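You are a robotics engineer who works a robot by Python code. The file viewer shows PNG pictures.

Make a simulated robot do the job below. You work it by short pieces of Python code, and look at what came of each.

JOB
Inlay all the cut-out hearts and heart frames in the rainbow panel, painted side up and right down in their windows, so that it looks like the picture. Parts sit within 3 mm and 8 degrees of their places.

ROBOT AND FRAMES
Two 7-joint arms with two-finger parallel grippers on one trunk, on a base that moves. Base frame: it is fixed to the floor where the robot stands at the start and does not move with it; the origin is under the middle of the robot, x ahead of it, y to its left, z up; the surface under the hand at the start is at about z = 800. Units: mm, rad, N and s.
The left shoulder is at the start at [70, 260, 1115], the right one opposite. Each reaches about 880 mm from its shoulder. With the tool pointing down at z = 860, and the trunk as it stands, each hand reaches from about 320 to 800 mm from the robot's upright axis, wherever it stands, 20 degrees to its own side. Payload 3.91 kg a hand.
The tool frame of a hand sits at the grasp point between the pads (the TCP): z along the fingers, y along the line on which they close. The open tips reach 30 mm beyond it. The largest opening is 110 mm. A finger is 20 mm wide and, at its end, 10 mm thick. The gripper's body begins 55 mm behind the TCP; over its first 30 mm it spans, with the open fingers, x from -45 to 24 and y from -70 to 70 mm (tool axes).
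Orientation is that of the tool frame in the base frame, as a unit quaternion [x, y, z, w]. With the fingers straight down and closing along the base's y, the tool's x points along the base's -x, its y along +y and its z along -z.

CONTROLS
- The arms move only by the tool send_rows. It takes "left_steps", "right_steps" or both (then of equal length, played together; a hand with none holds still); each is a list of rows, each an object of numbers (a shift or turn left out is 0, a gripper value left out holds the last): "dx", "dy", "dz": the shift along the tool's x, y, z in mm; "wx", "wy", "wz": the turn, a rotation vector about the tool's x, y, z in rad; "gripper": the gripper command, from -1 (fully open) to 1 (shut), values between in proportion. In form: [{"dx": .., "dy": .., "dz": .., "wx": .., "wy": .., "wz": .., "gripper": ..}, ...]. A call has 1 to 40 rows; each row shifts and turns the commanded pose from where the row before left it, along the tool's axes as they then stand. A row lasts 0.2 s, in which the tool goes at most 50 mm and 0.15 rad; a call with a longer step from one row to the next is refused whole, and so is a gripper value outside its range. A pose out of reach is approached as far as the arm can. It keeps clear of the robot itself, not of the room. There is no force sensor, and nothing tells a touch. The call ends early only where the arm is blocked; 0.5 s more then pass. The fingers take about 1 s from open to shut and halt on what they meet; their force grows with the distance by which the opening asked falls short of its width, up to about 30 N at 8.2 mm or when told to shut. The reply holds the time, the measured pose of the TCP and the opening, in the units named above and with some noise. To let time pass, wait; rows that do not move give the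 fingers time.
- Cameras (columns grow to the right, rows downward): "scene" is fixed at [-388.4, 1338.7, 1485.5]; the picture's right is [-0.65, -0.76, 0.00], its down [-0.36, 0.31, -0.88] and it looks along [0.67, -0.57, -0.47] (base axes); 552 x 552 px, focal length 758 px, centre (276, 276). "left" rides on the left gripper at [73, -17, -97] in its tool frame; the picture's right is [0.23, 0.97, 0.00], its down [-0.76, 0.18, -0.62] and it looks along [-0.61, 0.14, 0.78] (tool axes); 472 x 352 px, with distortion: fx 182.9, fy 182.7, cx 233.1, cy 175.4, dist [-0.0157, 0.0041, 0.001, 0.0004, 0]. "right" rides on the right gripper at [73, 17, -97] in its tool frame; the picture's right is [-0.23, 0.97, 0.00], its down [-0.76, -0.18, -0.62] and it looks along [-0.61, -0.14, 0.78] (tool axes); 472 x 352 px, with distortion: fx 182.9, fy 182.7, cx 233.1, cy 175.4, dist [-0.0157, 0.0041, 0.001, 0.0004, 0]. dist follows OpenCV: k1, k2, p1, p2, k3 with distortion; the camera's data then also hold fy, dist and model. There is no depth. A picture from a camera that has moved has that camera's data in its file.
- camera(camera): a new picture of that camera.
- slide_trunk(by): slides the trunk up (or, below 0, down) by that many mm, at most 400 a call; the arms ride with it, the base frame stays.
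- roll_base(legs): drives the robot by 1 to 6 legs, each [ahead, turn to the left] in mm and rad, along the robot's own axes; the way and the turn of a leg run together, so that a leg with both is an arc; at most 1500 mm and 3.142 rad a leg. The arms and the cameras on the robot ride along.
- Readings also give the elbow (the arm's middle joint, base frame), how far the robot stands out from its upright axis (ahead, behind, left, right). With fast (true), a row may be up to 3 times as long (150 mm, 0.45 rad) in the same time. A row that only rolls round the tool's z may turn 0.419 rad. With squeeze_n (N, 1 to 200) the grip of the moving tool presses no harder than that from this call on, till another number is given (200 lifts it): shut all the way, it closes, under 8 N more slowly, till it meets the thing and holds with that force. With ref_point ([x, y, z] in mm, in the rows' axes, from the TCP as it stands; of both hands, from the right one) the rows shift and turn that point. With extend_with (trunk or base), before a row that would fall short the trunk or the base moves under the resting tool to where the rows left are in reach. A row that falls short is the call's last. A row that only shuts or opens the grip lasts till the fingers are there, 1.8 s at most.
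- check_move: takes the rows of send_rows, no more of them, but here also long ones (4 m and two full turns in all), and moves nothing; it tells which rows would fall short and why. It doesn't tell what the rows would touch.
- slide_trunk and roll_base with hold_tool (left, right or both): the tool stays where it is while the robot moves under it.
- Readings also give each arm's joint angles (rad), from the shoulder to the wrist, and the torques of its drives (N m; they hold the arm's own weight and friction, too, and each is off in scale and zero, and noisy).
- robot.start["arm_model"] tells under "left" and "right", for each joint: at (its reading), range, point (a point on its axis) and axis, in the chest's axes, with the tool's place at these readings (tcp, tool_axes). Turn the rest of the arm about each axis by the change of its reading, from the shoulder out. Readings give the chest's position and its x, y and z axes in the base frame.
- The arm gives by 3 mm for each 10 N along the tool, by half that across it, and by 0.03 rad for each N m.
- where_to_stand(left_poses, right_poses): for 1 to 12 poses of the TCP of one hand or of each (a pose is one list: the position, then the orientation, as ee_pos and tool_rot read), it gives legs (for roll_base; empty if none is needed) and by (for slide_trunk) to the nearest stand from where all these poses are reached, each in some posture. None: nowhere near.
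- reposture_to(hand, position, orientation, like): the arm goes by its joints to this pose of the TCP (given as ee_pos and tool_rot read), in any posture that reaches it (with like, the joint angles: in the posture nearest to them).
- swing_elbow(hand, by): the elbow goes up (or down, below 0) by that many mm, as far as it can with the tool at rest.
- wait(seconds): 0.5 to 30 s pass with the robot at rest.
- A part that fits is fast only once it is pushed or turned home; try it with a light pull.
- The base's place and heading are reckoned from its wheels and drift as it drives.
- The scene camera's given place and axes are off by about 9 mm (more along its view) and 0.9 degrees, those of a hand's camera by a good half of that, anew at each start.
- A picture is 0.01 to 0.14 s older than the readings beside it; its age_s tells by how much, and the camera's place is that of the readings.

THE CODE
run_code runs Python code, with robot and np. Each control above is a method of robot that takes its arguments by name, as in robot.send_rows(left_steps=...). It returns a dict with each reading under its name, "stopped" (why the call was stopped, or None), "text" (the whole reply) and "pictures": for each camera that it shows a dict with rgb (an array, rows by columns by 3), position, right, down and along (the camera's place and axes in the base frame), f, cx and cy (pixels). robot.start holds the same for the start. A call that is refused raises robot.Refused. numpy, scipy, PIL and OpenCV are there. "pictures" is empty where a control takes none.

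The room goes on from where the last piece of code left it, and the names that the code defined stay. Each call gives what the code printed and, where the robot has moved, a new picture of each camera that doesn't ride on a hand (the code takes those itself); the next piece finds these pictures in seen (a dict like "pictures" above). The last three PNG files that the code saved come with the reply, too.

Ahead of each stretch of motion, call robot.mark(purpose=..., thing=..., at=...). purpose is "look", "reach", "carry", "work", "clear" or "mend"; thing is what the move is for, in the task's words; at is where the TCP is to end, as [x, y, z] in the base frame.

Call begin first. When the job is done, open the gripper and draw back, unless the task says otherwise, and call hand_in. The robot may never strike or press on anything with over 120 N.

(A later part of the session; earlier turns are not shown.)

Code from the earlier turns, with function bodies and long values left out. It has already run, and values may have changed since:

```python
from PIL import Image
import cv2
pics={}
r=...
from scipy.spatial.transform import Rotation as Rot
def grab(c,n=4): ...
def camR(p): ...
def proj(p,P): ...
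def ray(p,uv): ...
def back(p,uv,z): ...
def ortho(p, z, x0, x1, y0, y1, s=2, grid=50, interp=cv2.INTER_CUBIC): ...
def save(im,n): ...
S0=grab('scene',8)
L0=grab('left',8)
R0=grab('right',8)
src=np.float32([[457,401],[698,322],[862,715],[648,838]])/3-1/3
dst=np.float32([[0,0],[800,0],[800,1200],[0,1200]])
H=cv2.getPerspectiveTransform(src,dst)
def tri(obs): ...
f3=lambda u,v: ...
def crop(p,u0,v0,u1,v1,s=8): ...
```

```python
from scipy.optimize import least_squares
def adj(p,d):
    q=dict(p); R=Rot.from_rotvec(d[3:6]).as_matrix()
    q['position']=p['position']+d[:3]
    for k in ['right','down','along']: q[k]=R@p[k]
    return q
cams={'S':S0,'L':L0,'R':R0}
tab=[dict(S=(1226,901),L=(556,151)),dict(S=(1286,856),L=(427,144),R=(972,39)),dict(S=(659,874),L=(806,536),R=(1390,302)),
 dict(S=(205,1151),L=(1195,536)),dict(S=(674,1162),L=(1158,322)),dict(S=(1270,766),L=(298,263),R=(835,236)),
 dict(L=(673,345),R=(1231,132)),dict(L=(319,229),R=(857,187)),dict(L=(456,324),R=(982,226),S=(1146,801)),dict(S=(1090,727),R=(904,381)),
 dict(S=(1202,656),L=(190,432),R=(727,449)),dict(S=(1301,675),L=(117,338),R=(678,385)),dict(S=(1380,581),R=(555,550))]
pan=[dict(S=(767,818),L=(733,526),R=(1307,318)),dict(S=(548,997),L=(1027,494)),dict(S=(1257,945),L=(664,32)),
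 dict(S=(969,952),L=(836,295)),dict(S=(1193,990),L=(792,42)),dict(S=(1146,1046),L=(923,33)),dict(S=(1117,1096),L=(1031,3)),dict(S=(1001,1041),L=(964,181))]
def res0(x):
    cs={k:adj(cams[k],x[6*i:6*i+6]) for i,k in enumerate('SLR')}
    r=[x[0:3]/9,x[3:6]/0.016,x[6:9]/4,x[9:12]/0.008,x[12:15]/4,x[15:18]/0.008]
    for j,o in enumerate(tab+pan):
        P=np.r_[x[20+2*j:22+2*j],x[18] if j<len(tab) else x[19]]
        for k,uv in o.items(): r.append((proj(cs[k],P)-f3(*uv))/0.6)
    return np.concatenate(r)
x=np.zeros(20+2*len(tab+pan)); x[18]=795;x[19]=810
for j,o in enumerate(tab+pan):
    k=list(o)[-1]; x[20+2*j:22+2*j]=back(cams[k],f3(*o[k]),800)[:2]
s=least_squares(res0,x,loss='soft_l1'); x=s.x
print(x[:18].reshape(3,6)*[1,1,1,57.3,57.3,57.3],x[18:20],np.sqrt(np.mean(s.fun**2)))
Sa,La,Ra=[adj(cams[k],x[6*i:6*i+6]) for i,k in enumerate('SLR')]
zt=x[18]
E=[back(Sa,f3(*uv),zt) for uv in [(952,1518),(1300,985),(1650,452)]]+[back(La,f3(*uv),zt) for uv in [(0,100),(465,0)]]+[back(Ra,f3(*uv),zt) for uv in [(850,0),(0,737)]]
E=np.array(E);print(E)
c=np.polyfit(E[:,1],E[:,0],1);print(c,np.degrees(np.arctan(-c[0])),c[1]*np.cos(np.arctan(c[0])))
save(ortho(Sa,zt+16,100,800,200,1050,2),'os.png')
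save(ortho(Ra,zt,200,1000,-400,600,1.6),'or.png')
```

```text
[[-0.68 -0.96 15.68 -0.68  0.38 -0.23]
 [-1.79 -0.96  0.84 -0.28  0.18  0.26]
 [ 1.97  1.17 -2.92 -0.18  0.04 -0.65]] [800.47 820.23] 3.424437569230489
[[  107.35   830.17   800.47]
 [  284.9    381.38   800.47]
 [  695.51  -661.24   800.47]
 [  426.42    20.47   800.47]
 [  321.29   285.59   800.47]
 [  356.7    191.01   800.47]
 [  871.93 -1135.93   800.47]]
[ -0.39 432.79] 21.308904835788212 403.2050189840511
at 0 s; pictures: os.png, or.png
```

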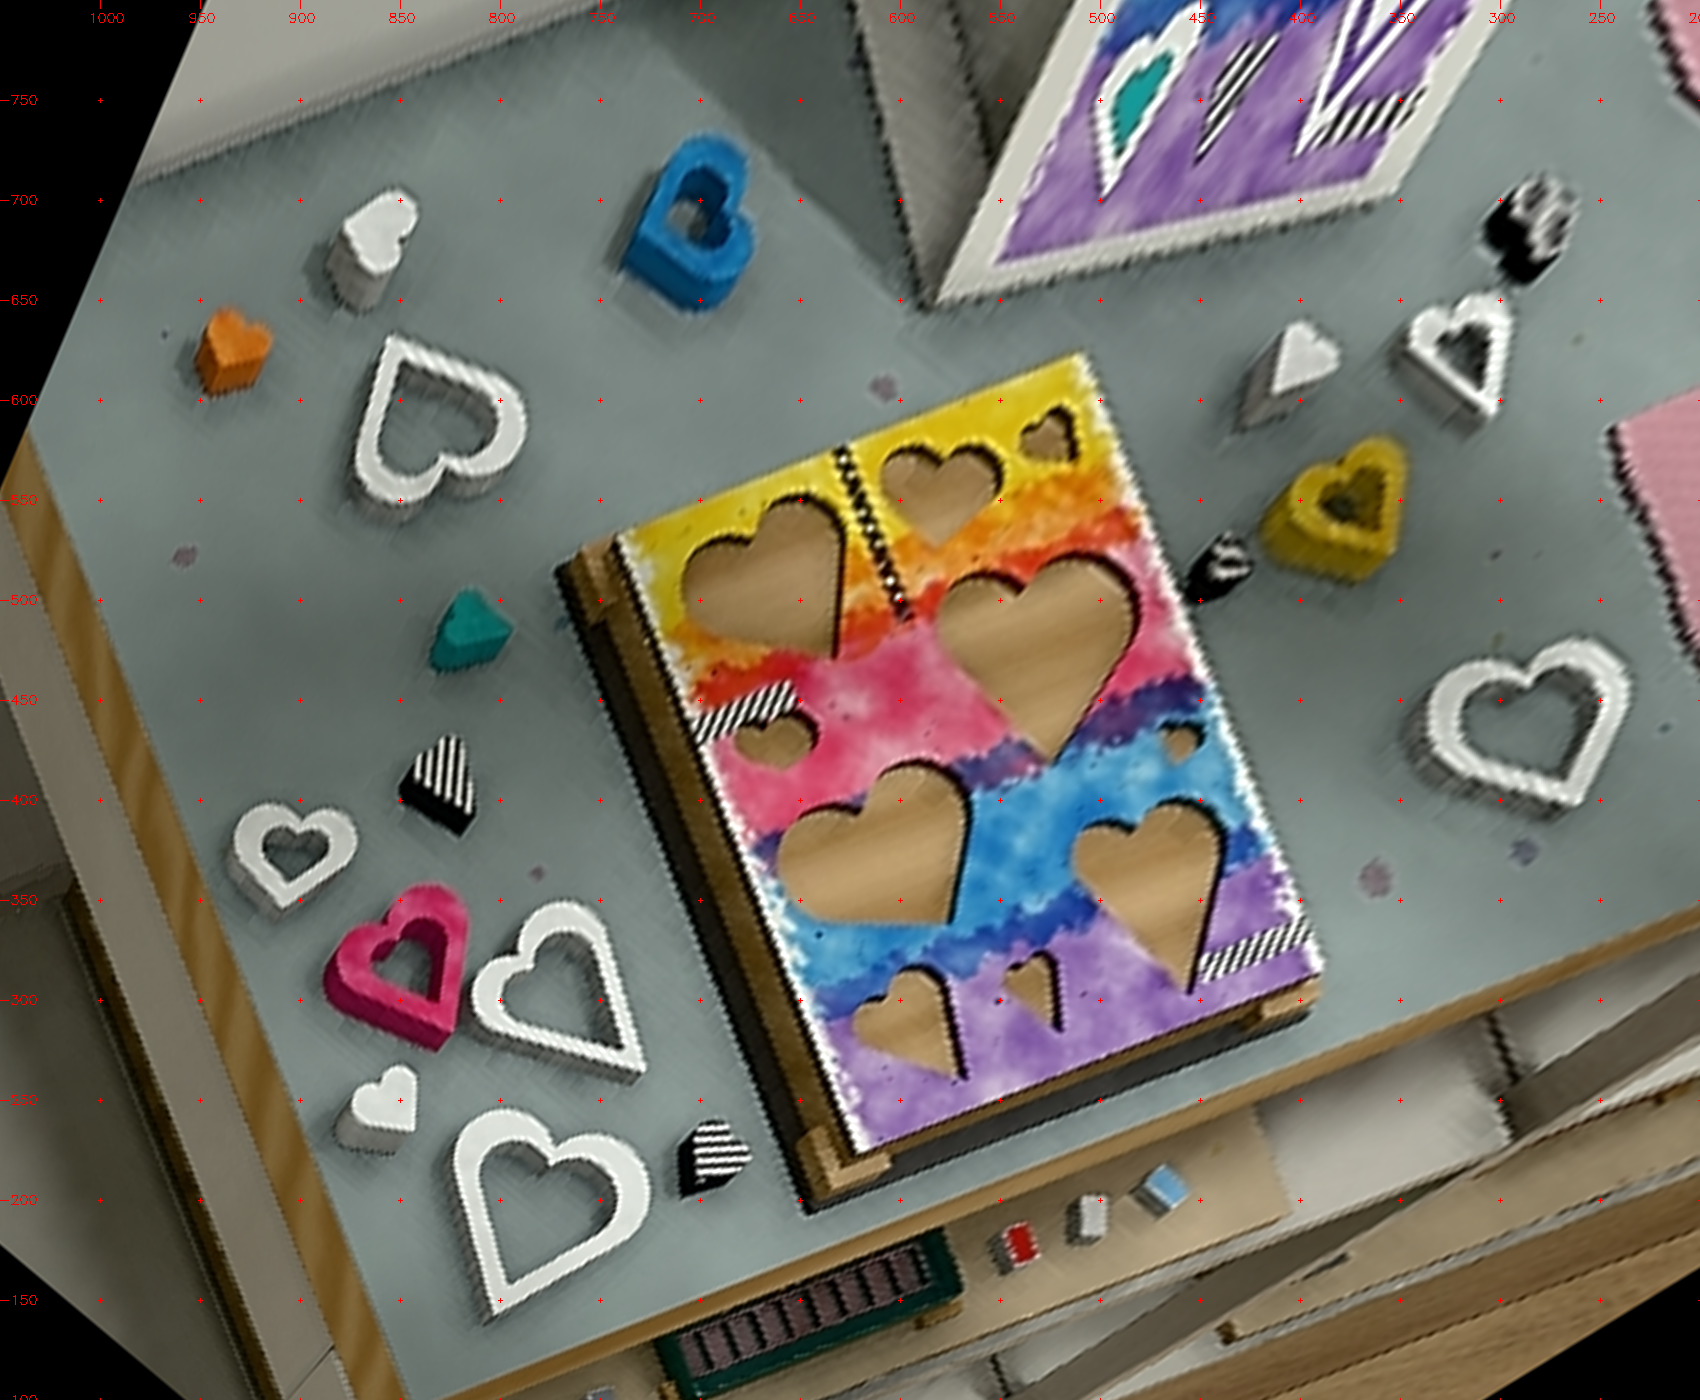

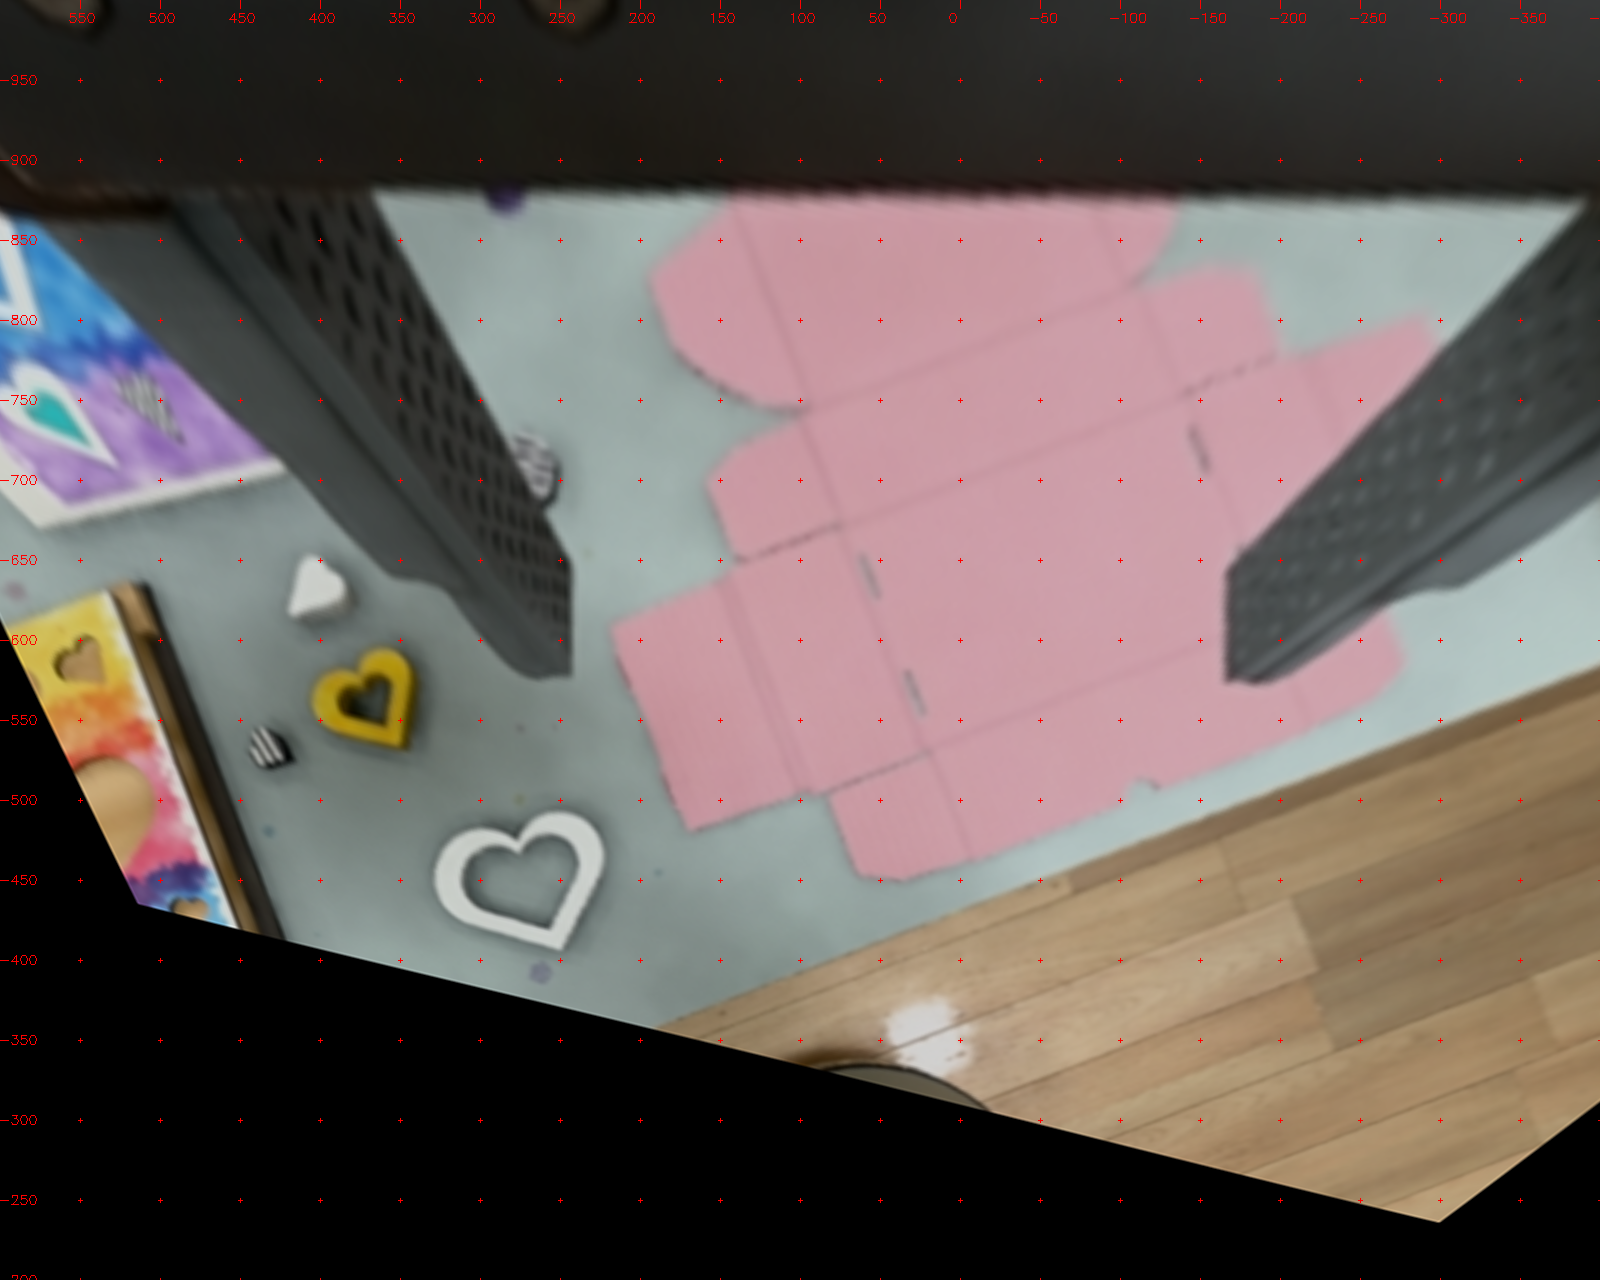

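```python
r=s.fun[18:]*0.6; i=0
for j,o in enumerate(tab+pan):
    for k in o:
        if np.hypot(*r[i:i+2])>1.2: print(j,k,r[i:i+2])
        i+=2
th=np.radians(21.3); U=np.array([np.cos(th),np.sin(th)]); V=np.array([-np.sin(th),np.cos(th)])
o2=lambda c,r_:np.array([800-r_/2,1050-c/2])
P0={'Wpink':(545,1210,8),'S_left':(718,1153,12),'H1':(385,1100,16),'Wpurple':(560,990,8),'pink':(400,955,12),'Worange':(293,850,8),'S_long':(445,772,12),'teal':(475,620,12),
'Wyellow':(435,420,8),'orange':(238,335,12),'H2':(380,228,16),'blue':(695,205,12),'Wblue':(1530,720,8),'S_tiny':(1230,555,12),'yellow':(1345,497,12),'H3':(1305,355,16),'Wteal':(1465,350,8),'S_round':(1540,215,12)}
parts0={}
for k,(c,r_,h) in P0.items():
    P=np.r_[o2(c,r_),zt+16]; P=back(Sa,proj(Sa,P),zt+h); parts0[k]=P; print(k,P,round(P[:2]@U),round(P[:2]@V))
parts0['purple']=np.array([890,285,812.])
W0={'yellow':(770,575),'orange':(940,485),'S_a':(1048,437),'pink':(1040,640),'S_round':(778,738),'blue':(880,850),'S_tiny':(1182,740),'purple':(1152,875),'teal':(912,1018),'S_long':(1035,985)}
wins0={}
for k,(c,r_) in W0.items():
    P=np.r_[o2(c,r_),zt+16]; P=back(Sa,proj(Sa,P),zt+20); wins0[k]=P; print('win',k,P,round(P[:2]@U),round(P[:2]@V))
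AM=robot.start['arm_model']
def fk(q,side='left',full=False):
    m=AM[side]; T=np.eye(4); pts=[]; axs=[]
    for a,p_,ax,qi in zip(m['at'],m['point'],m['axis'],q):
        ax=np.array(ax)/np.linalg.norm(ax); p_=np.array(p_)
        pts.append(T[:3,:3]@p_+T[:3,3]); axs.append(T[:3,:3]@ax)
        R=Rot.from_rotvec(ax*(qi-a)).as_matrix(); M=np.eye(4); M[:3,:3]=R; M[:3,3]=p_-R@p_; T=T@M
    P=T[:3,:3]@np.array(m['tcp'])+T[:3,3]; R=T[:3,:3]@np.array(m['tool_axes']).T
    return (P,R,np.array(pts),np.array(axs)) if full else (P,R)
def Rdown(yaw): return Rot.from_euler('z',yaw).as_matrix()@np.diag([-1.,1,-1])
def quat(R): return Rot.from_matrix(R).as_quat().tolist()
print(fk(np.zeros(7),full=True))
for k in ['H2','orange','purple','Wpink']:
    print(k,robot.where_to_stand(left_poses=[list(parts0[k][:2])+[838]+quat(Rdown(th))])['text'])
print(robot.where_to_stand(left_poses=[list(parts0[k][:2])+[838]+quat(Rdown(th)) for k in ['H2','orange','Wpink','S_round','Wblue','S_left']])['text'])
print(robot.where_to_stand(left_poses=[list(parts0[k][:2])+[838]+quat(Rdown(th)) for k in ['H2','orange','Wpink','S_round','Wblue','S_left','purple']])['text'])
```

```text
12 S [-20.17  -0.26]
12 R [-1.41 -8.45]
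Wpink [201.82 770.95 808.47] 468 645
S_left [227.08 687.22 812.47] 461 558
H1 [250.   857.5  816.47] 544 708
Wpurple [313.11 763.37 808.47] 569 597
pink [326.66 847.15 812.47] 612 671
Worange [383.93 898.43 808.47] 684 698
S_long [418.69 824.52 812.47] 690 616
teal [495.14 809.43 812.47] 755 574
Wyellow [601.44 826.6  808.47] 861 552
orange [638.47 928.62 812.47] 932 633
H2 [686.   860.   816.47] 952 552
blue [703.85 698.79 812.47] 910 395
Wblue [449.69 272.7  808.47] 518 91
S_tiny [527.83 429.73 812.47] 648 209
yellow [556.99 371.89 812.47] 654 144
H3 [622.5  397.5  816.47] 724 144
Wteal [636.85 305.58 808.47] 704 53
S_round [698.82 273.82 812.47] 751 1
win yellow [507.23 668.93 820.47] 716 439
win orange [551.97 584.43 820.47] 727 344
win S_a [575.83 530.74 820.47] 729 285
win pink [474.92 534.72 820.47] 637 326
win S_round [426.21 664.95 820.47] 639 465
win blue [370.54 614.25 820.47] 568 438
win S_tiny [425.22 464.13 820.47] 565 278
win purple [358.11 479.05 820.47] 508 316
win teal [287.03 598.34 820.47] 485 453
win S_long [303.43 537.2  820.47] 478 390
(array([  70.05,  260.23, -877.92]), array([[-1., -0.,  0.],
       [-0.,  1.,  0.],
       [-0.,  0., -1.]]), array([[  69.9 ,  187.5 ,    0.1 ],
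       [  69.9 ,  259.9 ,    0.1 ],
       [  69.85,  259.97, -113.41],
       [ 100.91,  260.  , -378.29],
       [  69.89,  260.1 , -610.41],
       [  70.  ,  260.13, -687.92],
       [  70.03,  260.15, -742.92]]), array([[ 0., -1., -0.],
       [ 1.,  0.,  0.],
       [-0., -0.,  1.],
       [ 0., -1., -0.],
       [ 1.,  0.,  0.],
       [ 0., -1., -0.],
       [-0., -0.,  1.]]))
H2 legs: [[0.0, -1.429], [-530.3, 0.0], [0.0, 0.906]]
by: -100.0
orange legs: [[0.0, -1.429], [-530.3, 0.0], [0.0, 0.906]]
by: -100.0
purple legs: [[0.0, -0.464], [167.7, 0.0], [0.0, -0.059]]
by: -100.0
Wpink legs: []
by: 0.0
legs: None
by: None
legs: None
by: None
at 0 s; pictures: scene
```

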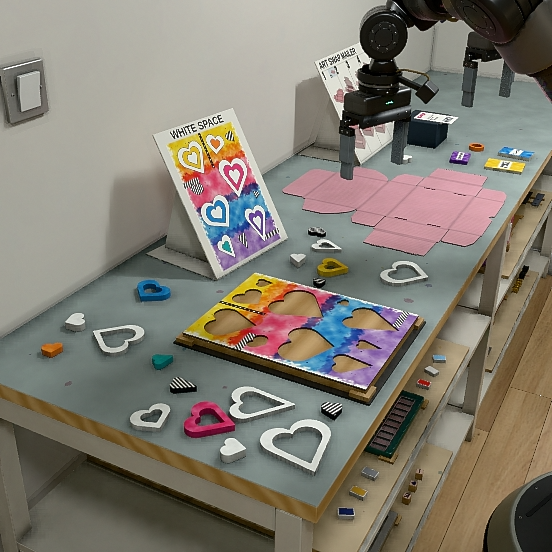

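```python
import time
_,_,P0s,A0s=fk(np.zeros(7),full=True); TCP0=fk(np.zeros(7))[0]
RNG=np.array(AM['left']['range'])
def rotv(ax,q):
    K=np.array([[0,-ax[2],ax[1]],[ax[2],0,-ax[0]],[-ax[1],ax[0],0]])
    return np.eye(3)+np.sin(q)[:,None,None]*K+(1-np.cos(q))[:,None,None]*(K@K)
def fkv(Q):
    n=len(Q); R=np.tile(np.eye(3),(n,1,1)); t=np.zeros((n,3)); pts=[]; axs=[]
    for i in range(7):
        pts.append(R@P0s[i]+t); axs.append(R@A0s[i])
        Ri=rotv(A0s[i],Q[:,i]); ti=P0s[i]-Ri@P0s[i]
        t=np.einsum('nij,nj->ni',R,ti)+t; R=R@Ri
    return R@TCP0+t,R@np.diag([-1.,1,-1]),np.stack(pts,1),np.stack(axs,1)
def ikv(Q,Pt,it=120):
    Q=Q.copy()
    for k in range(it):
        P,R,pts,axs=fkv(Q)
        e=np.c_[(Pt-P)/300,np.cross(R[:,:,2],[0,0,-1.])[:,:2]]
        J=np.concatenate([np.cross(axs,P[:,None]-pts)/300,axs[:,:,:2]],2).transpose(0,2,1)
        Ji=J.transpose(0,2,1)@np.linalg.inv(J@J.transpose(0,2,1)+1e-3*np.eye(5))
        g=(np.exp(-(Q-RNG[:,0])/0.15)-np.exp(-(RNG[:,1]-Q)/0.15))*0.15*(k<it-15)
        dq=np.einsum('nij,nj->ni',Ji,e)+np.einsum('nij,nj->ni',np.eye(7)-Ji@J,g)
        dq/=np.maximum(1,np.abs(dq).max(1,keepdims=True)/0.25)
        Q=np.clip(Q+dq,RNG[:,0],RNG[:,1])
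    P,R,pts,axs=fkv(Q)
    ok=(np.linalg.norm(P-Pt,axis=1)<1)&(R[:,2,2]<-0.9999)
    return Q,ok,np.minimum(Q-RNG[:,0],RNG[:,1]-Q)[:,:6].min(1),pts
q0=np.array(AM['left']['at'])
for tz in [0,120]:
    rs=np.arange(150,700,50); an=np.arange(-30,166,15)
    Pt=np.array([[70+r*np.cos(np.radians(a)),260+r*np.sin(np.radians(a)),835-1115-tz] for a in an for r in rs])
    Q,ok,mg,pts=ikv(np.tile(q0,(len(Pt),1)),Pt)
    print('trunk',tz,rs)
    for i,a in enumerate(an):
        print('%4d'%a,' '.join(('%4.2f/%4d'%(mg[j],pts[j,3,2]) if ok[j] else '    -    ') for j in range(i*len(rs),(i+1)*len(rs))))
```

```text
trunk 0 [150 200 250 300 350 400 450 500 550 600 650]
 -30     -         -         -         -         -         -         -         -         -         -         -    
 -15     -         -         -         -         -         -         -         -         -         -         -    
   0     -         -         -     0.00/ 126 0.00/ 122     -         -         -         -         -         -    
  15     -         -         -     0.10/ 139 0.17/ 137 0.14/ 134 0.10/ 128 0.04/ 118     -         -         -    
  30     -         -         -     0.10/ 140 0.28/ 136 0.32/ 135 0.26/ 132 0.18/ 126 0.09/ 114     -         -    
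  45     -         -         -     0.10/ 139 0.28/ 129 0.47/ 125 0.53/ 122 0.40/ 118 0.26/ 113 0.10/  98     -    
  60     -         -         -     0.10/ 137 0.28/ 128 0.47/ 124 0.56/ 119 0.58/ 112 0.58/  98 0.31/  86 0.02/  55
  75     -         -         -     0.10/ 146 0.28/ 136 0.47/ 132 0.55/ 124 0.58/ 112 0.56/  95 0.58/  73 0.33/  49
  90     -         -         -     0.11/ 158 0.28/ 146 0.32/ 140 0.37/ 131 0.45/ 120 0.54/ 103 0.62/  76 0.63/  31
 105     -         -         -     0.11/ 214 0.18/ 206 0.18/ 188 0.20/ 161 0.25/ 132 0.34/ 105 0.47/  74 0.28/  34
 120     -         -         -     0.11/ 213 0.20/ 212 0.20/ 207 0.20/ 195 0.17/ 171 0.15/ 126 0.23/  70 0.06/  22
 135     -         -         -         -         -         -         -         -         -         -         -    
 150     -         -         -         -         -         -         -         -         -         -         -    
 165     -         -         -         -         -         -         -         -         -         -         -    
trunk 120 [150 200 250 300 350 400 450 500 550 600 650]
 -30     -         -         -         -         -         -         -         -         -         -         -    
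 -15     -         -         -         -         -         -         -         -         -         -         -    
   0     -         -         -         -         -         -         -         -         -         -         -    
  15     -         -         -         -         -         -         -         -         -         -         -    
  30     -         -         -         -         -         -         -         -         -         -         -    
  45     -         -     0.03/  54 0.12/  62 0.14/  67 0.12/  71 0.07/  70     -         -         -         -    
  60     -     0.01/ -36 0.15/  15 0.30/  30 0.46/  30 0.61/  20 0.46/  -8 0.25/  39 0.03/  38     -         -    
  75     -     0.03/  29 0.16/  55 0.29/  67 0.45/  69 0.62/  65 0.77/  54 0.80/  35 0.66/   4 0.38/ -52 0.20/ -99
  90     -     0.04/  45 0.16/  72 0.29/  84 0.44/  87 0.60/  82 0.63/  73 0.65/  57 0.63/  36 0.59/   4 0.44/ -68
 105     -     0.03/  32 0.16/  72 0.26/  91 0.28/  88 0.30/  79 0.32/  60 0.33/  32 0.32/  -4 0.20/ -55     -    
 120     -     0.02/   4 0.06/  48 0.09/  72 0.11/  81 0.13/  78 0.14/  64 0.15/  37 0.17/  -2 0.30/ -55     -    
 135     -         -         -         -         -         -         -         -         -     0.04/ -55     -    
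 150     -         -         -         -         -         -         -         -         -         -         -    
 165     -         -         -         -         -         -         -         -         -         -         -
at 0 s; pictures: none, as the robot has not moved
```

```python
rng=np.random.default_rng(0)
for tz in [0,200]:
    rs=np.arange(150,700,75); an=np.arange(-45,166,30)
    Pt=np.array([[70+r*np.cos(np.radians(a)),260+r*np.sin(np.radians(a)),835-1115-tz] for a in an for r in rs])
    N=30
    Q0=rng.uniform(RNG[:,0],RNG[:,1],(len(Pt)*N,7))
    Q,ok,mg,pts=ikv(Q0,np.repeat(Pt,N,0))
    sc=np.where(ok&(pts[:,3,2]+1115+tz>920),mg,-1).reshape(-1,N); b=sc.argmax(1)+np.arange(len(Pt))*N
    print('trunk',tz,rs)
    for i,a in enumerate(an):
        print('%4d'%a,' '.join(('%4.2f/%4d[%4.1f %4.1f %4.1f]'%(mg[b[j]],pts[b[j],3,2],*Q[b[j],:3]) if sc[j].max()>-1 else '           -             ') for j in range(i*len(rs),(i+1)*len(rs))))
def rows_between(P0,R0,P1,R1):
    d=R0.T@(np.array(P1)-P0); w=Rot.from_matrix(R0.T@R1).as_rotvec()
    return dict(dx=d[0],dy=d[1],dz=d[2],wx=w[0],wy=w[1],wz=w[2])
Pc=np.array(robot.start['left_ee_pos']); Rc=Rot.from_quat(robot.start['left_tool_rot']).as_matrix()
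for a in [0,20,45,75,105,130]:
    for r in [200,280,400,600,650,680]:
        P=[70+r*np.cos(np.radians(a)),260+r*np.sin(np.radians(a)),835]
        t=robot.check_move(left_steps=[rows_between(Pc,Rc,P,Rdown(np.radians(a)))])['text']
        print(a,r,t[:230].replace('\n',' | '))
```

```text
3]            -             
  15 0.16/-344[-0.5  0.0  0.1] 0.31/-120[ 1.1  0.9 -2.0] 0.49/ -90[ 1.3  0.9 -2.0] 0.50/ -80[ 1.3  0.8 -2.0] 0.48/ -82[ 1.3  0.8 -2.0] 0.50/ -84[ 1.4  0.6 -2.0] 0.56/-223[ 0.8  0.3  0.1]            -             
  45 0.15/-105[ 1.0  1.2 -2.2] 0.31/-126[ 0.2  1.3 -1.0] 0.50/ -81[ 0.8  1.3 -1.5] 0.61/ -59[ 1.2  1.3 -1.9] 0.55/ -69[ 1.2  1.2 -1.8] 0.58/ -73[ 1.3  1.1 -2.0] 0.56/-224[ 0.6  0.6  0.6]            -             
  75 0.16/ -78[ 0.5  1.4 -1.9] 0.30/ -33[-0.6  1.6 -0.7] 0.48/ -10[ 0.9  1.6 -2.0] 0.70/   0[ 0.3  1.7 -1.5] 0.95/ -11[ 0.5  1.6 -1.6] 0.80/ -47[ 0.1  1.5 -1.0] 0.56/ -97[ 0.8  1.3 -2.0]            -             
 105 0.16/ -77[-0.6  1.4 -1.1] 0.30/ -32[-0.5  1.6 -1.4] 0.48/  -8[-0.6  1.6 -1.3] 0.70/   1[-0.3  1.7 -1.7] 0.80/ -10[-0.3  1.6 -1.8] 0.70/ -44[-0.3  1.5 -1.9] 0.56/-223[-0.2  0.8  1.9]            -             
 135 0.15/-115[ 2.3  2.0  2.0] 0.31/-112[-0.4  1.3 -1.9] 0.50/ -76[ 2.3  1.8  1.7] 0.59/ -57[ 1.9  1.8  2.0] 0.60/ -61[ 1.9  1.9  2.0] 0.52/ -73[ 1.9  2.0  2.0] 0.22/-117[ 1.9  2.3  2.3]            -             
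 165 0.15/-147[ 2.1  2.3  2.1] 0.31/-123[ 2.0  2.2  2.0] 0.33/-105[ 2.0  2.2  1.9] 0.29/-103[ 1.9  2.3  1.8] 0.21/-112[ 2.0  2.4  1.7] 0.12/-157[-1.0  0.6 -2.0]            -                         -             
0 200 left hand would fall short: row 1 (row 1: joint 2, 4 at its end (1 is at the shoulder); short by 170.0 mm and 0.0 rad; the last pose is in reach with the trunk moved by 150.0 mm; with extend_with the robot looks for a place from w
0 280 left hand would fall short: row 1 (row 1: joint 2, 7 at its end (1 is at the shoulder); short by 111.0 mm and 0.0 rad; another posture of the arm reaches the last pose; with extend_with the robot looks for a place from which the r
0 400 left hand would fall short: row 1 (row 1: joint 1, 2 at its end (1 is at the shoulder); short by 8.0 mm and 0.0 rad; another posture of the arm reaches the last pose; with extend_with the robot looks for a place from which the row
0 600 left hand would fall short: row 1 (row 1: joint 1, 2 at its end (1 is at the shoulder); short by 139.0 mm and 0.0 rad; another posture of the arm reaches the last pose; with extend_with the robot looks for a place from which the r
0 650 left hand would fall short: row 1 (row 1: joint 1, 2 at its end (1 is at the shoulder); short by 185.0 mm and 0.0 rad; another posture of the arm reaches the last pose; with extend_with the robot looks for a place from which the r
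0 680 left hand would fall short: row 1 (row 1: joint 1, 2, 5 at its end (1 is at the shoulder); short by 212.0 mm and 0.0 rad; another posture of the arm reaches the last pose; with extend_with the robot looks for a place from which th
20 200 left hand would fall short: row 1 (row 1: joint 2, 4, 7 at its end (1 is at the shoulder); short by 145.0 mm and 0.157 rad; the last pose is in reach with the trunk moved by 150.0 mm; with extend_with the robot looks for a place f
20 280 left hand would fall short: row 1 (row 1: joint 2, 7 at its end (1 is at the shoulder); short by 96.0 mm and 0.105 rad; another posture of the arm reaches the last pose; with extend_with the robot looks for a place from which the 
20 400 every row is in reach
20 600 left hand would fall short: row 1 (row 1: joint 1, 2 at its end (1 is at the shoulder); short by 33.0 mm and 0.035 rad; another posture of the arm reaches the last pose; with extend_with the robot looks for a place from which the 
20 650 left hand would fall short: row 1 (row 1: joint 1, 2 at its end (1 is at the shoulder); short by 82.0 mm and 0.087 rad; another posture of the arm reaches the last pose; with extend_with the robot looks for a place from which the 
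20 680 left hand would fall short: row 1 (row 1: joint 1, 2 at its end (1 is at the shoulder); short by 113.0 mm and 0.087 rad; another posture of the arm reaches the last pose; with extend_with the robot looks for a place from which the
45 200 left hand would fall short: row 1 (row 1: joint 2, 7 at its end (1 is at the shoulder); short by 172.0 mm and 0.401 rad; the last pose is in reach with the trunk moved by 150.0 mm; with extend_with the robot looks for a place from
45 280 left hand would fall short: row 1 (row 1: joint 2, 7 at its end (1 is at the shoulder); short by 108.0 mm and 0.297 rad; another posture of the arm reaches the last pose; with extend_with the robot looks for a place from which the
45 400 every row is in reach
45 600 every row is in reach
45 650 left hand would fall short: row 1 (row 1: joint 1 at its end (1 is at the shoulder); short by 19.0 mm and 0.035 rad; another posture of the arm reaches the last pose; with extend_with the robot looks for a place from which the row
45 680 left hand would fall short: row 1 (row 1: joint 1, 7 at its end (1 is at the shoulder); short by 46.0 mm and 0.087 rad; another posture of the arm reaches the last pose; with extend_with the robot looks for a place from which the 
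75 200 left hand would fall short: row 1 (row 1: joint 2, 7 at its end (1 is at the shoulder); short by 247.0 mm and 0.838 rad; the last pose is in reach with the trunk moved by 150.0 mm; with extend_with the robot looks for a place from
75 280 left hand would fall short: row 1 (row 1: joint 2, 7 at its end (1 is at the shoulder); short by 194.0 mm and 0.646 rad; another posture of the arm reaches the last pose; with extend_with the robot looks for a place from which the
75 400 every row is in reach
75 600 every row is in reach
75 650 every row is in reach
75 680 left hand would fall short: row 1 (row 1: joint 1, 7 at its end (1 is at the shoulder); short by 7.0 mm and 0.017 rad; another posture of the arm reaches the last pose; with extend_with the robot looks for a place from which the r
105 200 left hand would fall short: row 1 (row 1: joint 2, 7 at its end (1 is at the shoulder); short by 349.0 mm and 1.361 rad; the last pose is in reach with the trunk moved by 150.0 mm; with extend_with the robot looks for a place from
105 280 left hand would fall short: row 1 (row 1: joint 2, 7 at its end (1 is at the shoulder); short by 335.0 mm and 1.239 rad; another posture of the arm reaches the last pose; with extend_with the robot looks for a place from which the
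105 400 every row is in reach
105 600 every row is in reach
105 650 every row is in reach
105 680 left hand would fall short: row 1 (row 1: joint 3 at its end (1 is at the shoulder); short by 12.0 mm and 0.035 rad; another posture of the arm reaches the last pose; with extend_with the robot looks for a place from which the row
130 200 left hand would fall short: row 1 (row 1: joint 7 at its end (1 is at the shoulder); short by 434.0 mm and 1.833 rad; the last pose is in reach with the trunk moved by 150.0 mm; with extend_with the robot looks for a place from wh
130 280 left hand would fall short: row 1 (row 1: joint 2, 7 at its end (1 is at the shoulder); short by 450.0 mm and 1.763 rad; another posture of the arm reaches the last pose; with extend_with the robot looks for a place from which the
130 400 left hand would fall short: row 1 (row 1: joint 2, 4, 7 at its end (1 is at the shoulder); short by 467.0 mm and 1.588 rad; the last pose is in reach with the trunk moved by 50.0 mm; with extend_with the robot looks for a place fr
130 600 left hand would fall short: row 1 (row 1: joint 2, 5 at its end (1 is at the shoulder); short by 367.0 mm and 1.03 rad; another posture of the arm reaches the last pose; with extend_with the robot looks for a place from which the 
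130 650 left hand would fall short: row 1 (row 1: joint 2, 5 at its end (1 is at the shoulder); short by 397.0 mm and 1.047 rad; another posture of the arm reaches the last pose; with extend_with the robot looks for a place from which the
130 680 left hand would fall short: row 1 (row 1: joint 2, 5 at its end (1 is at the shoulder); short by 416.0 mm and 1.065 rad; another posture of the arm reaches the last pose; with extend_with the robot looks for a place from which the
at 0 s; pictures: scene
```

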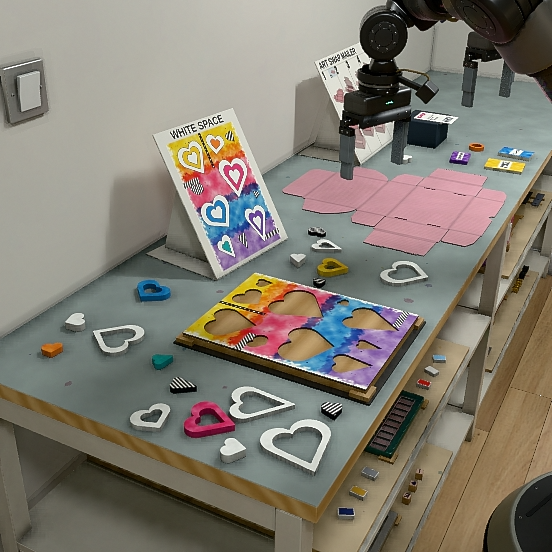

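```python
def bmap(tz,zt_=835,rs=np.arange(150,700,50),an=np.arange(-45,151,15)):
    Pt=np.array([[70+r*np.cos(np.radians(a)),260+r*np.sin(np.radians(a)),zt_-1115-tz] for a in an for r in rs])
    N=8
    Q0=np.array([1.2,1.0,-1.9,1.3,0,-0.5,0])+rng.normal(0,0.4,(len(Pt)*N,7)); Q0=np.clip(Q0,RNG[:,0],RNG[:,1])
    Q,ok,mg,pts=ikv(Q0,np.repeat(Pt,N,0))
    sc=np.where(ok&(pts[:,3,2]+1115+tz>950)&(Q[:,1]<1.57)&(Q[:,2]<-0.8),mg,-1).reshape(-1,N); b=sc.argmax(1)+np.arange(len(Pt))*N
    print('trunk',tz,rs)
    for i,a in enumerate(an):
        print('%4d'%a,' '.join(('%2d/%4d'%(mg[b[j]]*100,pts[b[j],3,2]+1115+tz) if sc[j].max()>-1 else '   -   ') for j in range(i*len(rs),(i+1)*len(rs))))
    return Q[b].reshape(len(an),len(rs),7)
for tz in [0,100,200]: Qb=bmap(tz)
print(Qb[:,5])
```

```text
trunk 0 [150 200 250 300 350 400 450 500 550 600 650]
 -45    -       -       -    10/1229 27/1220 24/1214 18/1204 11/1192  2/1175    -       -   
 -30    -       -       -    10/1234 28/1227 46/1224 42/1214 35/1204 26/1188 12/1165    -   
 -15    -       -       -    10/1224 28/1219 42/1217 42/1211 41/1202 38/1188 34/1165    -   
   0    -       -       -     9/1211 28/1208 37/1206 37/1202 36/1195 35/1184 31/1162    -   
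  15    -       -       -     9/1194 28/1193 30/1192 31/1190 31/1186 31/1177 28/1158    -   
  30    -       -       -     9/1171 19/1171 21/1173 23/1175 25/1174 26/1169 25/1154    -   
  45    -       -       -       -     0/1127  4/1136  9/1146 14/1154 18/1157 20/1148    -   
  60    -       -       -       -       -       -       -       -     3/1130 12/1138    -   
  75    -       -       -       -       -       -       -       -       -       -       -   
  90    -       -       -       -       -       -       -       -       -       -    12/1069
 105    -       -       -       -       -       -       -       -       -       -       -   
 120    -       -       -       -       -       -       -       -       -       -       -   
 135    -       -       -       -       -       -       -       -       -       -       -   
 150    -       -       -       -       -       -       -       -       -       -       -   
trunk 100 [150 200 250 300 350 400 450 500 550 600 650]
 -45    -       -    10/1197 26/1205 25/1209 22/1208 17/1202 10/1193  0/1179    -       -   
 -30    -       -    10/1206 26/1214 41/1220 42/1222 41/1218 34/1210 24/1198  7/1179    -   
 -15    -       -    10/1204 26/1212 41/1219 42/1222 42/1220 42/1215 40/1204 33/1179    -   
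   0    -       -    10/1201 26/1209 39/1215 40/1218 41/1218 41/1213 40/1203 36/1180    -   
  15    -       -    10/1198 26/1205 37/1211 38/1214 39/1213 39/1210 39/1202 36/1180    -   
  30    -       -    10/1193 26/1201 34/1205 36/1209 37/1209 38/1208 38/1201 36/1180    -   
  45    -       -    10/1192 26/1189 31/1200 33/1202 34/1204 36/1204 37/1199 37/1181    -   
  60    -       -       -       -       -       -       -    33/1199 36/1197 37/1182    -   
  75    -       -       -       -       -       -       -       -       -    43/1188 18/1128
  90    -       -       -       -       -       -       -       -       -       -    53/1173
 105    -       -       -       -       -       -       -       -       -       -       -   
 120    -       -       -       -       -       -       -    28/1190    -     5/1146    -   
 135    -       -     9/1164 18/1171 17/1170 15/1164 11/1156  7/1147  3/1138    -       -   
 150    -       -     2/1135  3/1138  3/1138  2/1135  0/1132  0/1130    -       -       -   
trunk 200 [150 200 250 300 350 400 450 500 550 600 650]
 -45 15/ 997 25/1164 30/1181 32/1193 30/1200 25/1202 18/1199 10/ 990    -       -       -   
 -30 15/1000 25/1172 35/1191 38/1204 40/1214 41/1219 40/1219 32/1211 18/1203    -       -   
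 -15 15/1000 25/1178 37/1197 41/1210 44/1221 45/1226 45/1228 45/1225 42/1214    -       -   
   0 15/1002 24/1184 36/1200 44/1216 46/1225 47/1231 48/1233 47/1229 46/1218  6/1187    -   
  15 15/1170 24/1191 36/1203 48/1223 49/1231 49/1234 50/1237 50/1233 48/1222 13/1187    -   
  30 15/1181 24/1201 36/1209 50/1232 54/1241 54/1244 54/1244 53/1239 52/1226 21/1189    -   
  45 15/1198 24/1193 36/1220 50/1230 61/1255 61/1256 60/1254 58/1247 56/1232 30/1193    -   
  60 15/1219 24/1224 35/1261 48/1273 64/1271 72/1274 66/1265 66/1258 63/1240 42/1199    -   
  75 15/1236 24/1269    -       -       -       -       -    90/1285 83/1259 56/1217    -   
  90 15/1242 24/1280    -       -       -       -       -       -       -    68/1235    -   
 105 15/1228 24/1267    -       -       -       -       -    66/1285 61/1249 41/1204    -   
 120 15/1198 24/1232 35/1255 49/1267 59/1270 60/1264 58/1252 50/1234 39/1210 12/1185    -   
 135 15/1172 24/1193 36/1209 45/1219 43/1220 40/1216 35/1208 30/1198 23/1185  1/1171    -   
 150 14/1160 25/1173 31/1184 29/1186 27/1187 25/1184 22/1180 19/1174 14/1169    -       -   
[[ 1.3  -0.15 -2.07  1.65 -1.13 -0.3   0.19]
 [ 1.36  0.07 -2.1   1.66 -1.05 -0.26  1.11]
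 [ 1.37  0.32 -2.08  1.67 -1.01 -0.24 -0.54]
 [ 1.36  0.56 -2.06  1.67 -0.99 -0.23 -0.2 ]
 [ 1.33  0.81 -2.    1.67 -0.97 -0.23 -0.84]
 [ 1.29  1.05 -1.99  1.68 -0.92 -0.2   0.42]
 [ 1.21  1.28 -1.95  1.69 -0.85 -0.18  0.91]
 [ 0.95  1.49 -1.78  1.7  -0.75 -0.14  0.44]
 [ 0.85  1.65 -1.92  1.72 -0.5  -0.08 -0.54]
 [ 0.51  1.72 -1.98  1.74 -0.11 -0.03 -0.67]
 [ 1.73  2.37 -2.38  1.69 -0.89 -0.19 -0.54]
 [-0.4   1.49 -1.96  1.69  0.81 -0.16  0.4 ]
 [-0.67  1.29 -1.92  1.66  1.06 -0.27  0.65]
 [-0.85  1.07 -1.85  1.64  1.21 -0.35 -1.91]]
at 0 s; pictures: none, as the robot has not moved
```

```python
t0=time.time()
rs=[230,260,290,320,400,500,560,600,630,660]
for tz in [0,60,120]:
    print('trunk',tz,rs)
    for a in [0,10,20,30,45,60,90,105,120,130,140]:
        line=''
        for r in rs:
            P=[70+r*np.cos(np.radians(a)),260+r*np.sin(np.radians(a)),835-tz]
            Pm=np.array([70+420*np.cos(np.radians((a+28)/2)),260+420*np.sin(np.radians((a+28)/2)),930-tz]); Rm=Rdown(-1.2)
            t=robot.check_move(left_steps=[rows_between(Pc,Rc,Pm,Rm),rows_between(Pm,Rm,P,Rdown(-2.38+np.radians(a-28)))])['text']
            line+='  ok ' if 'every row' in t else '  -  '
        print('%4d    '%a,line)
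print(time.time()-t0)
print(robot.check_move(left_steps=[dict(dz=10)]))
```

```text
trunk 0 [230, 260, 290, 320, 400, 500, 560, 600, 630, 660]
   0       -    -    ok   ok   -    -    -    -    -    -  
  10       -    -    ok   ok   ok   ok   -    -    -    -  
  20       -    -    ok   ok   ok   ok   ok   -    -    -  
  30       -    -    ok   ok   ok   ok   ok   ok   -    -  
  45       -    -    ok   ok   ok   ok   ok   ok   ok   -  
  60       -    -    ok   ok   ok   ok   ok   ok   ok   -  
  90       -    -    ok   ok   ok   ok   ok   ok   ok   ok 
 105       -    -    ok   ok   ok   ok   ok   ok   ok   ok 
 120       -    -    ok   ok   ok   ok   ok   ok   ok   -  
 130       -    -    ok   ok   ok   ok   ok   ok   ok   -  
 140       -    -    -    -    -    -    -    -    ok   -  
trunk 60 [230, 260, 290, 320, 400, 500, 560, 600, 630, 660]
   0       -    -    -    -    -    -    -    -    -    -  
  10       -    ok   ok   ok   ok   -    -    -    -    -  
  20       -    ok   ok   ok   ok   ok   -    -    -    -  
  30       -    ok   ok   ok   ok   ok   -    -    -    -  
  45       -    ok   ok   ok   ok   ok   ok   -    -    -  
  60       -    ok   ok   ok   ok   ok   ok   ok   -    -  
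  90       -    ok   ok   ok   ok   ok   ok   ok   ok   ok 
 105       -    ok   ok   ok   ok   ok   ok   ok   ok   -  
 120       -    ok   ok   ok   ok   ok   ok   ok   ok   -  
 130       -    ok   ok   ok   ok   ok   ok   ok   ok   -  
 140       -    -    -    -    -    -    -    -    ok   -  
trunk 120 [230, 260, 290, 320, 400, 500, 560, 600, 630, 660]
   0       -    -    -    -    -    -    -    -    -    -  
  10       -    -    -    -    -    -    -    -    -    -  
  20       -    -    -    -    -    -    -    -    -    -  
  30       -    -    -    ok   ok   -    -    -    -    -  
  45       ok   ok   ok   ok   ok   ok   -    -    -    -  
  60       ok   ok   ok   ok   ok   ok   ok   -    -    -  
  90       ok   ok   ok   ok   ok   ok   ok   ok   ok   ok 
 105       ok   ok   ok   ok   ok   ok   ok   ok   -    -  
 120       ok   ok   ok   ok   ok   ok   ok   ok   -    -  
 130       -    -    -    ok   ok   ok   ok   ok   -    -  
 140       -    -    -    -    -    -    -    -    -    -  
47.97985029220581
{'stopped': None, 'text': 'every row is in reach', 'every row is in reach': '', 'pictures': {}}
at 0 s; pictures: scene
```

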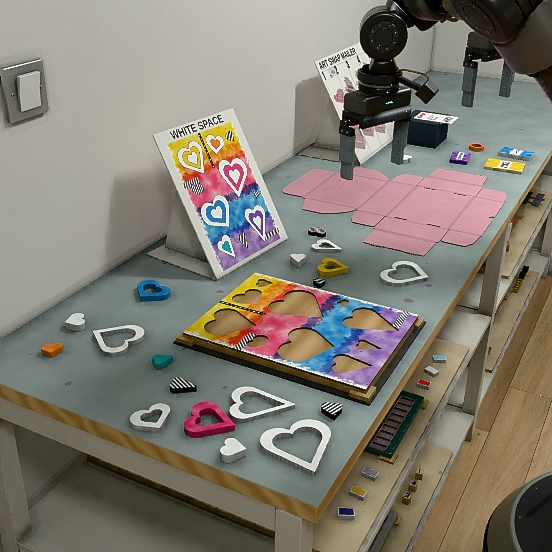

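```python
X=[];
for i in range(12):
    r=robot.camera(camera='left'); p=r['pictures']['left']; X.append(np.r_[p['position'],p['right'],p['along'],p['age_s']])
X=np.array(X); np.set_printoptions(precision=4); print(X[:5]); print(X.std(0)); print(r.keys())
ims=np.array([robot.camera(camera='left')['pictures']['left']['rgb'] for i in range(6)]).astype(float)
print(ims.std(0).mean(), ims.mean((1,2,3)))
im=ortho(S0,0,-700,900,-600,1400,0.6,grid=100)
cv2.circle(im,(int(1400*.6),int(900*.6)),int(285*.6),(0,255,0),1)
for c in [(-181,248),(-200,748)]: cv2.circle(im,(int((1400-c[1])*.6),int((900-c[0])*.6)),int(285*.6),(0,255,255),1)
save(im,'floor.png')
save(crop(L0,80,90,400,260,5),'fing.png')
```

```text
[[ 334.9     419.1    1199.7      -0.2264    0.974     0.002     0.6071    0.1428   -0.7817    0.082 ]
 [ 334.9     419.1    1199.7      -0.2264    0.974     0.002     0.6071    0.1428   -0.7817    0.082 ]
 [ 334.9     419.1    1199.7      -0.2264    0.974     0.002     0.6071    0.1428   -0.7817    0.082 ]
 [ 334.9     419.1    1199.7      -0.2264    0.974     0.002     0.6071    0.1428   -0.7817    0.082 ]
 [ 334.9     419.1    1199.7      -0.2264    0.974     0.002     0.6071    0.1428   -0.7817    0.082 ]]
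[0. 0. 0. 0. 0. 0. 0. 0. 0. 0.]
dict_keys(['stopped', 'text', 'taken', 'pictures'])
4.234879002348243 [132.0918 137.2945 130.4761 134.6248 124.4592 135.1969]
at 0 s; pictures: floor.png, fing.png
```

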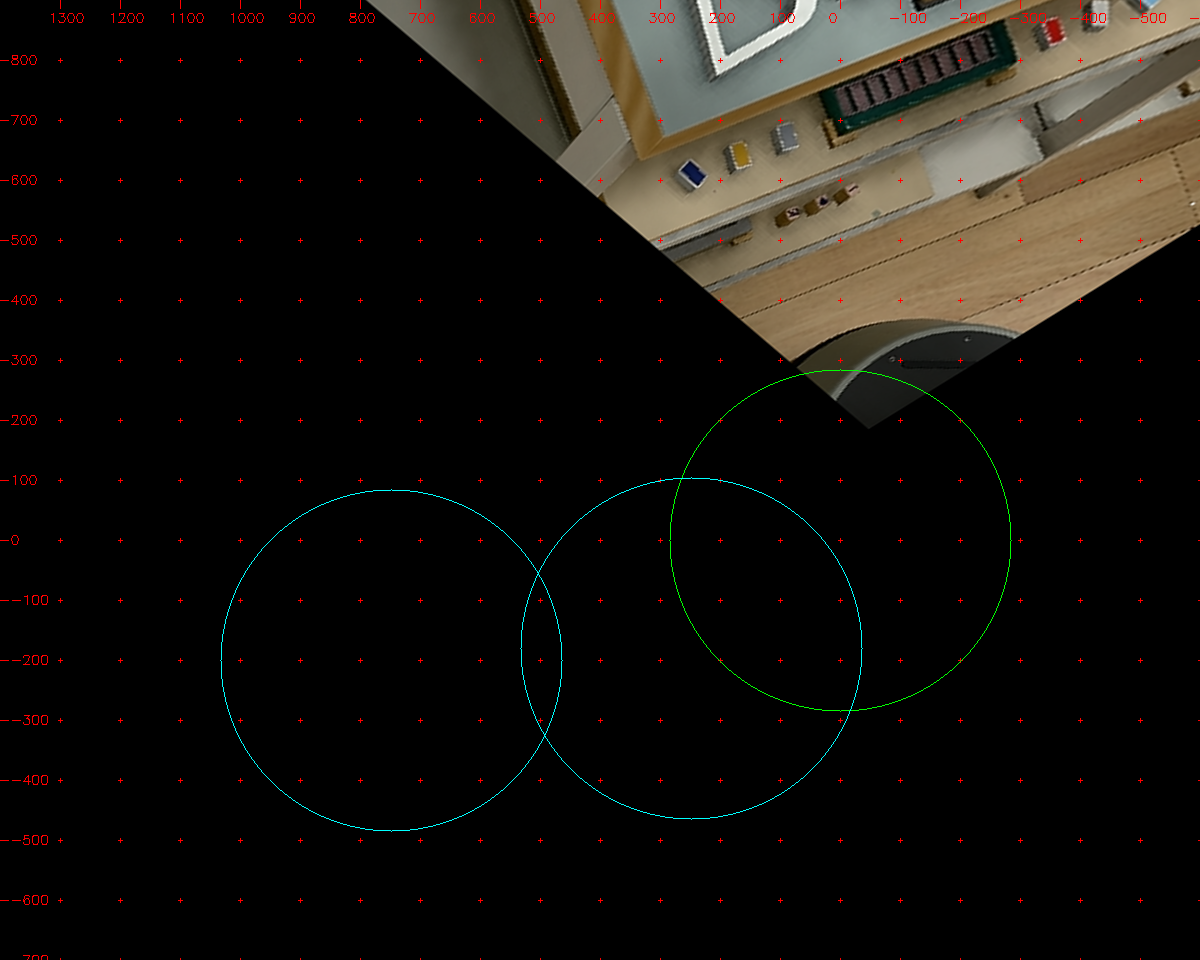

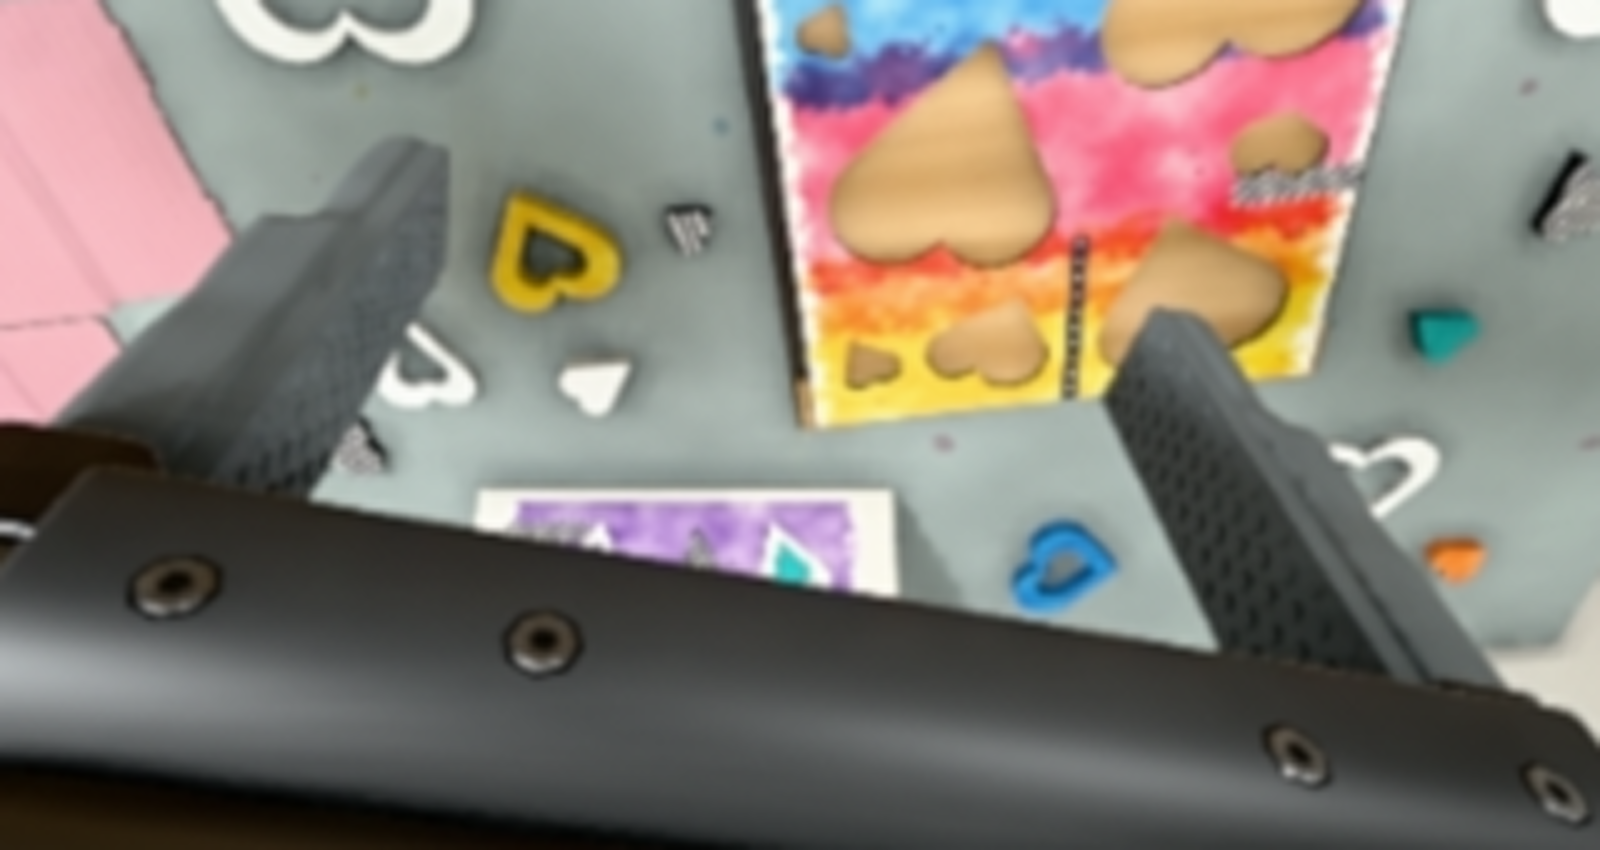

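```python
np.set_printoptions(precision=2,suppress=True,linewidth=160)
ST=robot.start
robot.mark(purpose='reach',thing='white heart frames and the rainbow panel',at=[406,192,1103])
r=robot.roll_base(legs=[[0,-0.896],[-305,0]])
print(r['text']); LAST=r
L1=grab('left',6); R1=grab('right',4); S1=grab('scene',6)
save(crop(S1,270,90,552,300,6),'c1.png')
save(crop(L1,0,0,472,260,3),'c2.png')
```

```text
time: 4.8
left_ee_pos: [406.8, 196.5, 1103.4]
left_tool_rot: [0.431, 0.902, 0.0, 0.001]
left_opening: 109.8
left_joint angles: [-0.232, 2.402, 0.384, 1.974, -1.222, 0.74, 2.379]
left_joint torques: [11.34, 9.83, 5.5, -3.63, 0.04, 0.0, 0.0]
left_elbow: [307.2, 425.5, 1384.3]
right_ee_pos: [152.5, -63.4, 1152.3]
right_tool_rot: [0.431, 0.903, 0.0, 0.001]
right_opening: 110.1
right_joint angles: [2.573, -0.255, -2.077, 1.354, -0.955, 1.101, -3.0]
right_joint torques: [16.27, 10.37, 3.04, -6.59, -0.15, 0.01, 0.03]
right_elbow: [-123.5, -62.1, 1411.4]
trunk travel left (down, up): [-625.0, 315.0]
robot x, y, heading: [-187.8, 235.2, -0.89]
stands out: [495.0, 284.0, 590.0, 329.0]
chest position: [-188.3, 239.7, 1115.8]
chest axes: [[0.6287, -0.7777, 0.0008], [0.7777, 0.6287, -0.0002], [-0.0003, 0.0007, 1.0]]
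at 5 s; pictures: scene, c1.png, c2.png
```

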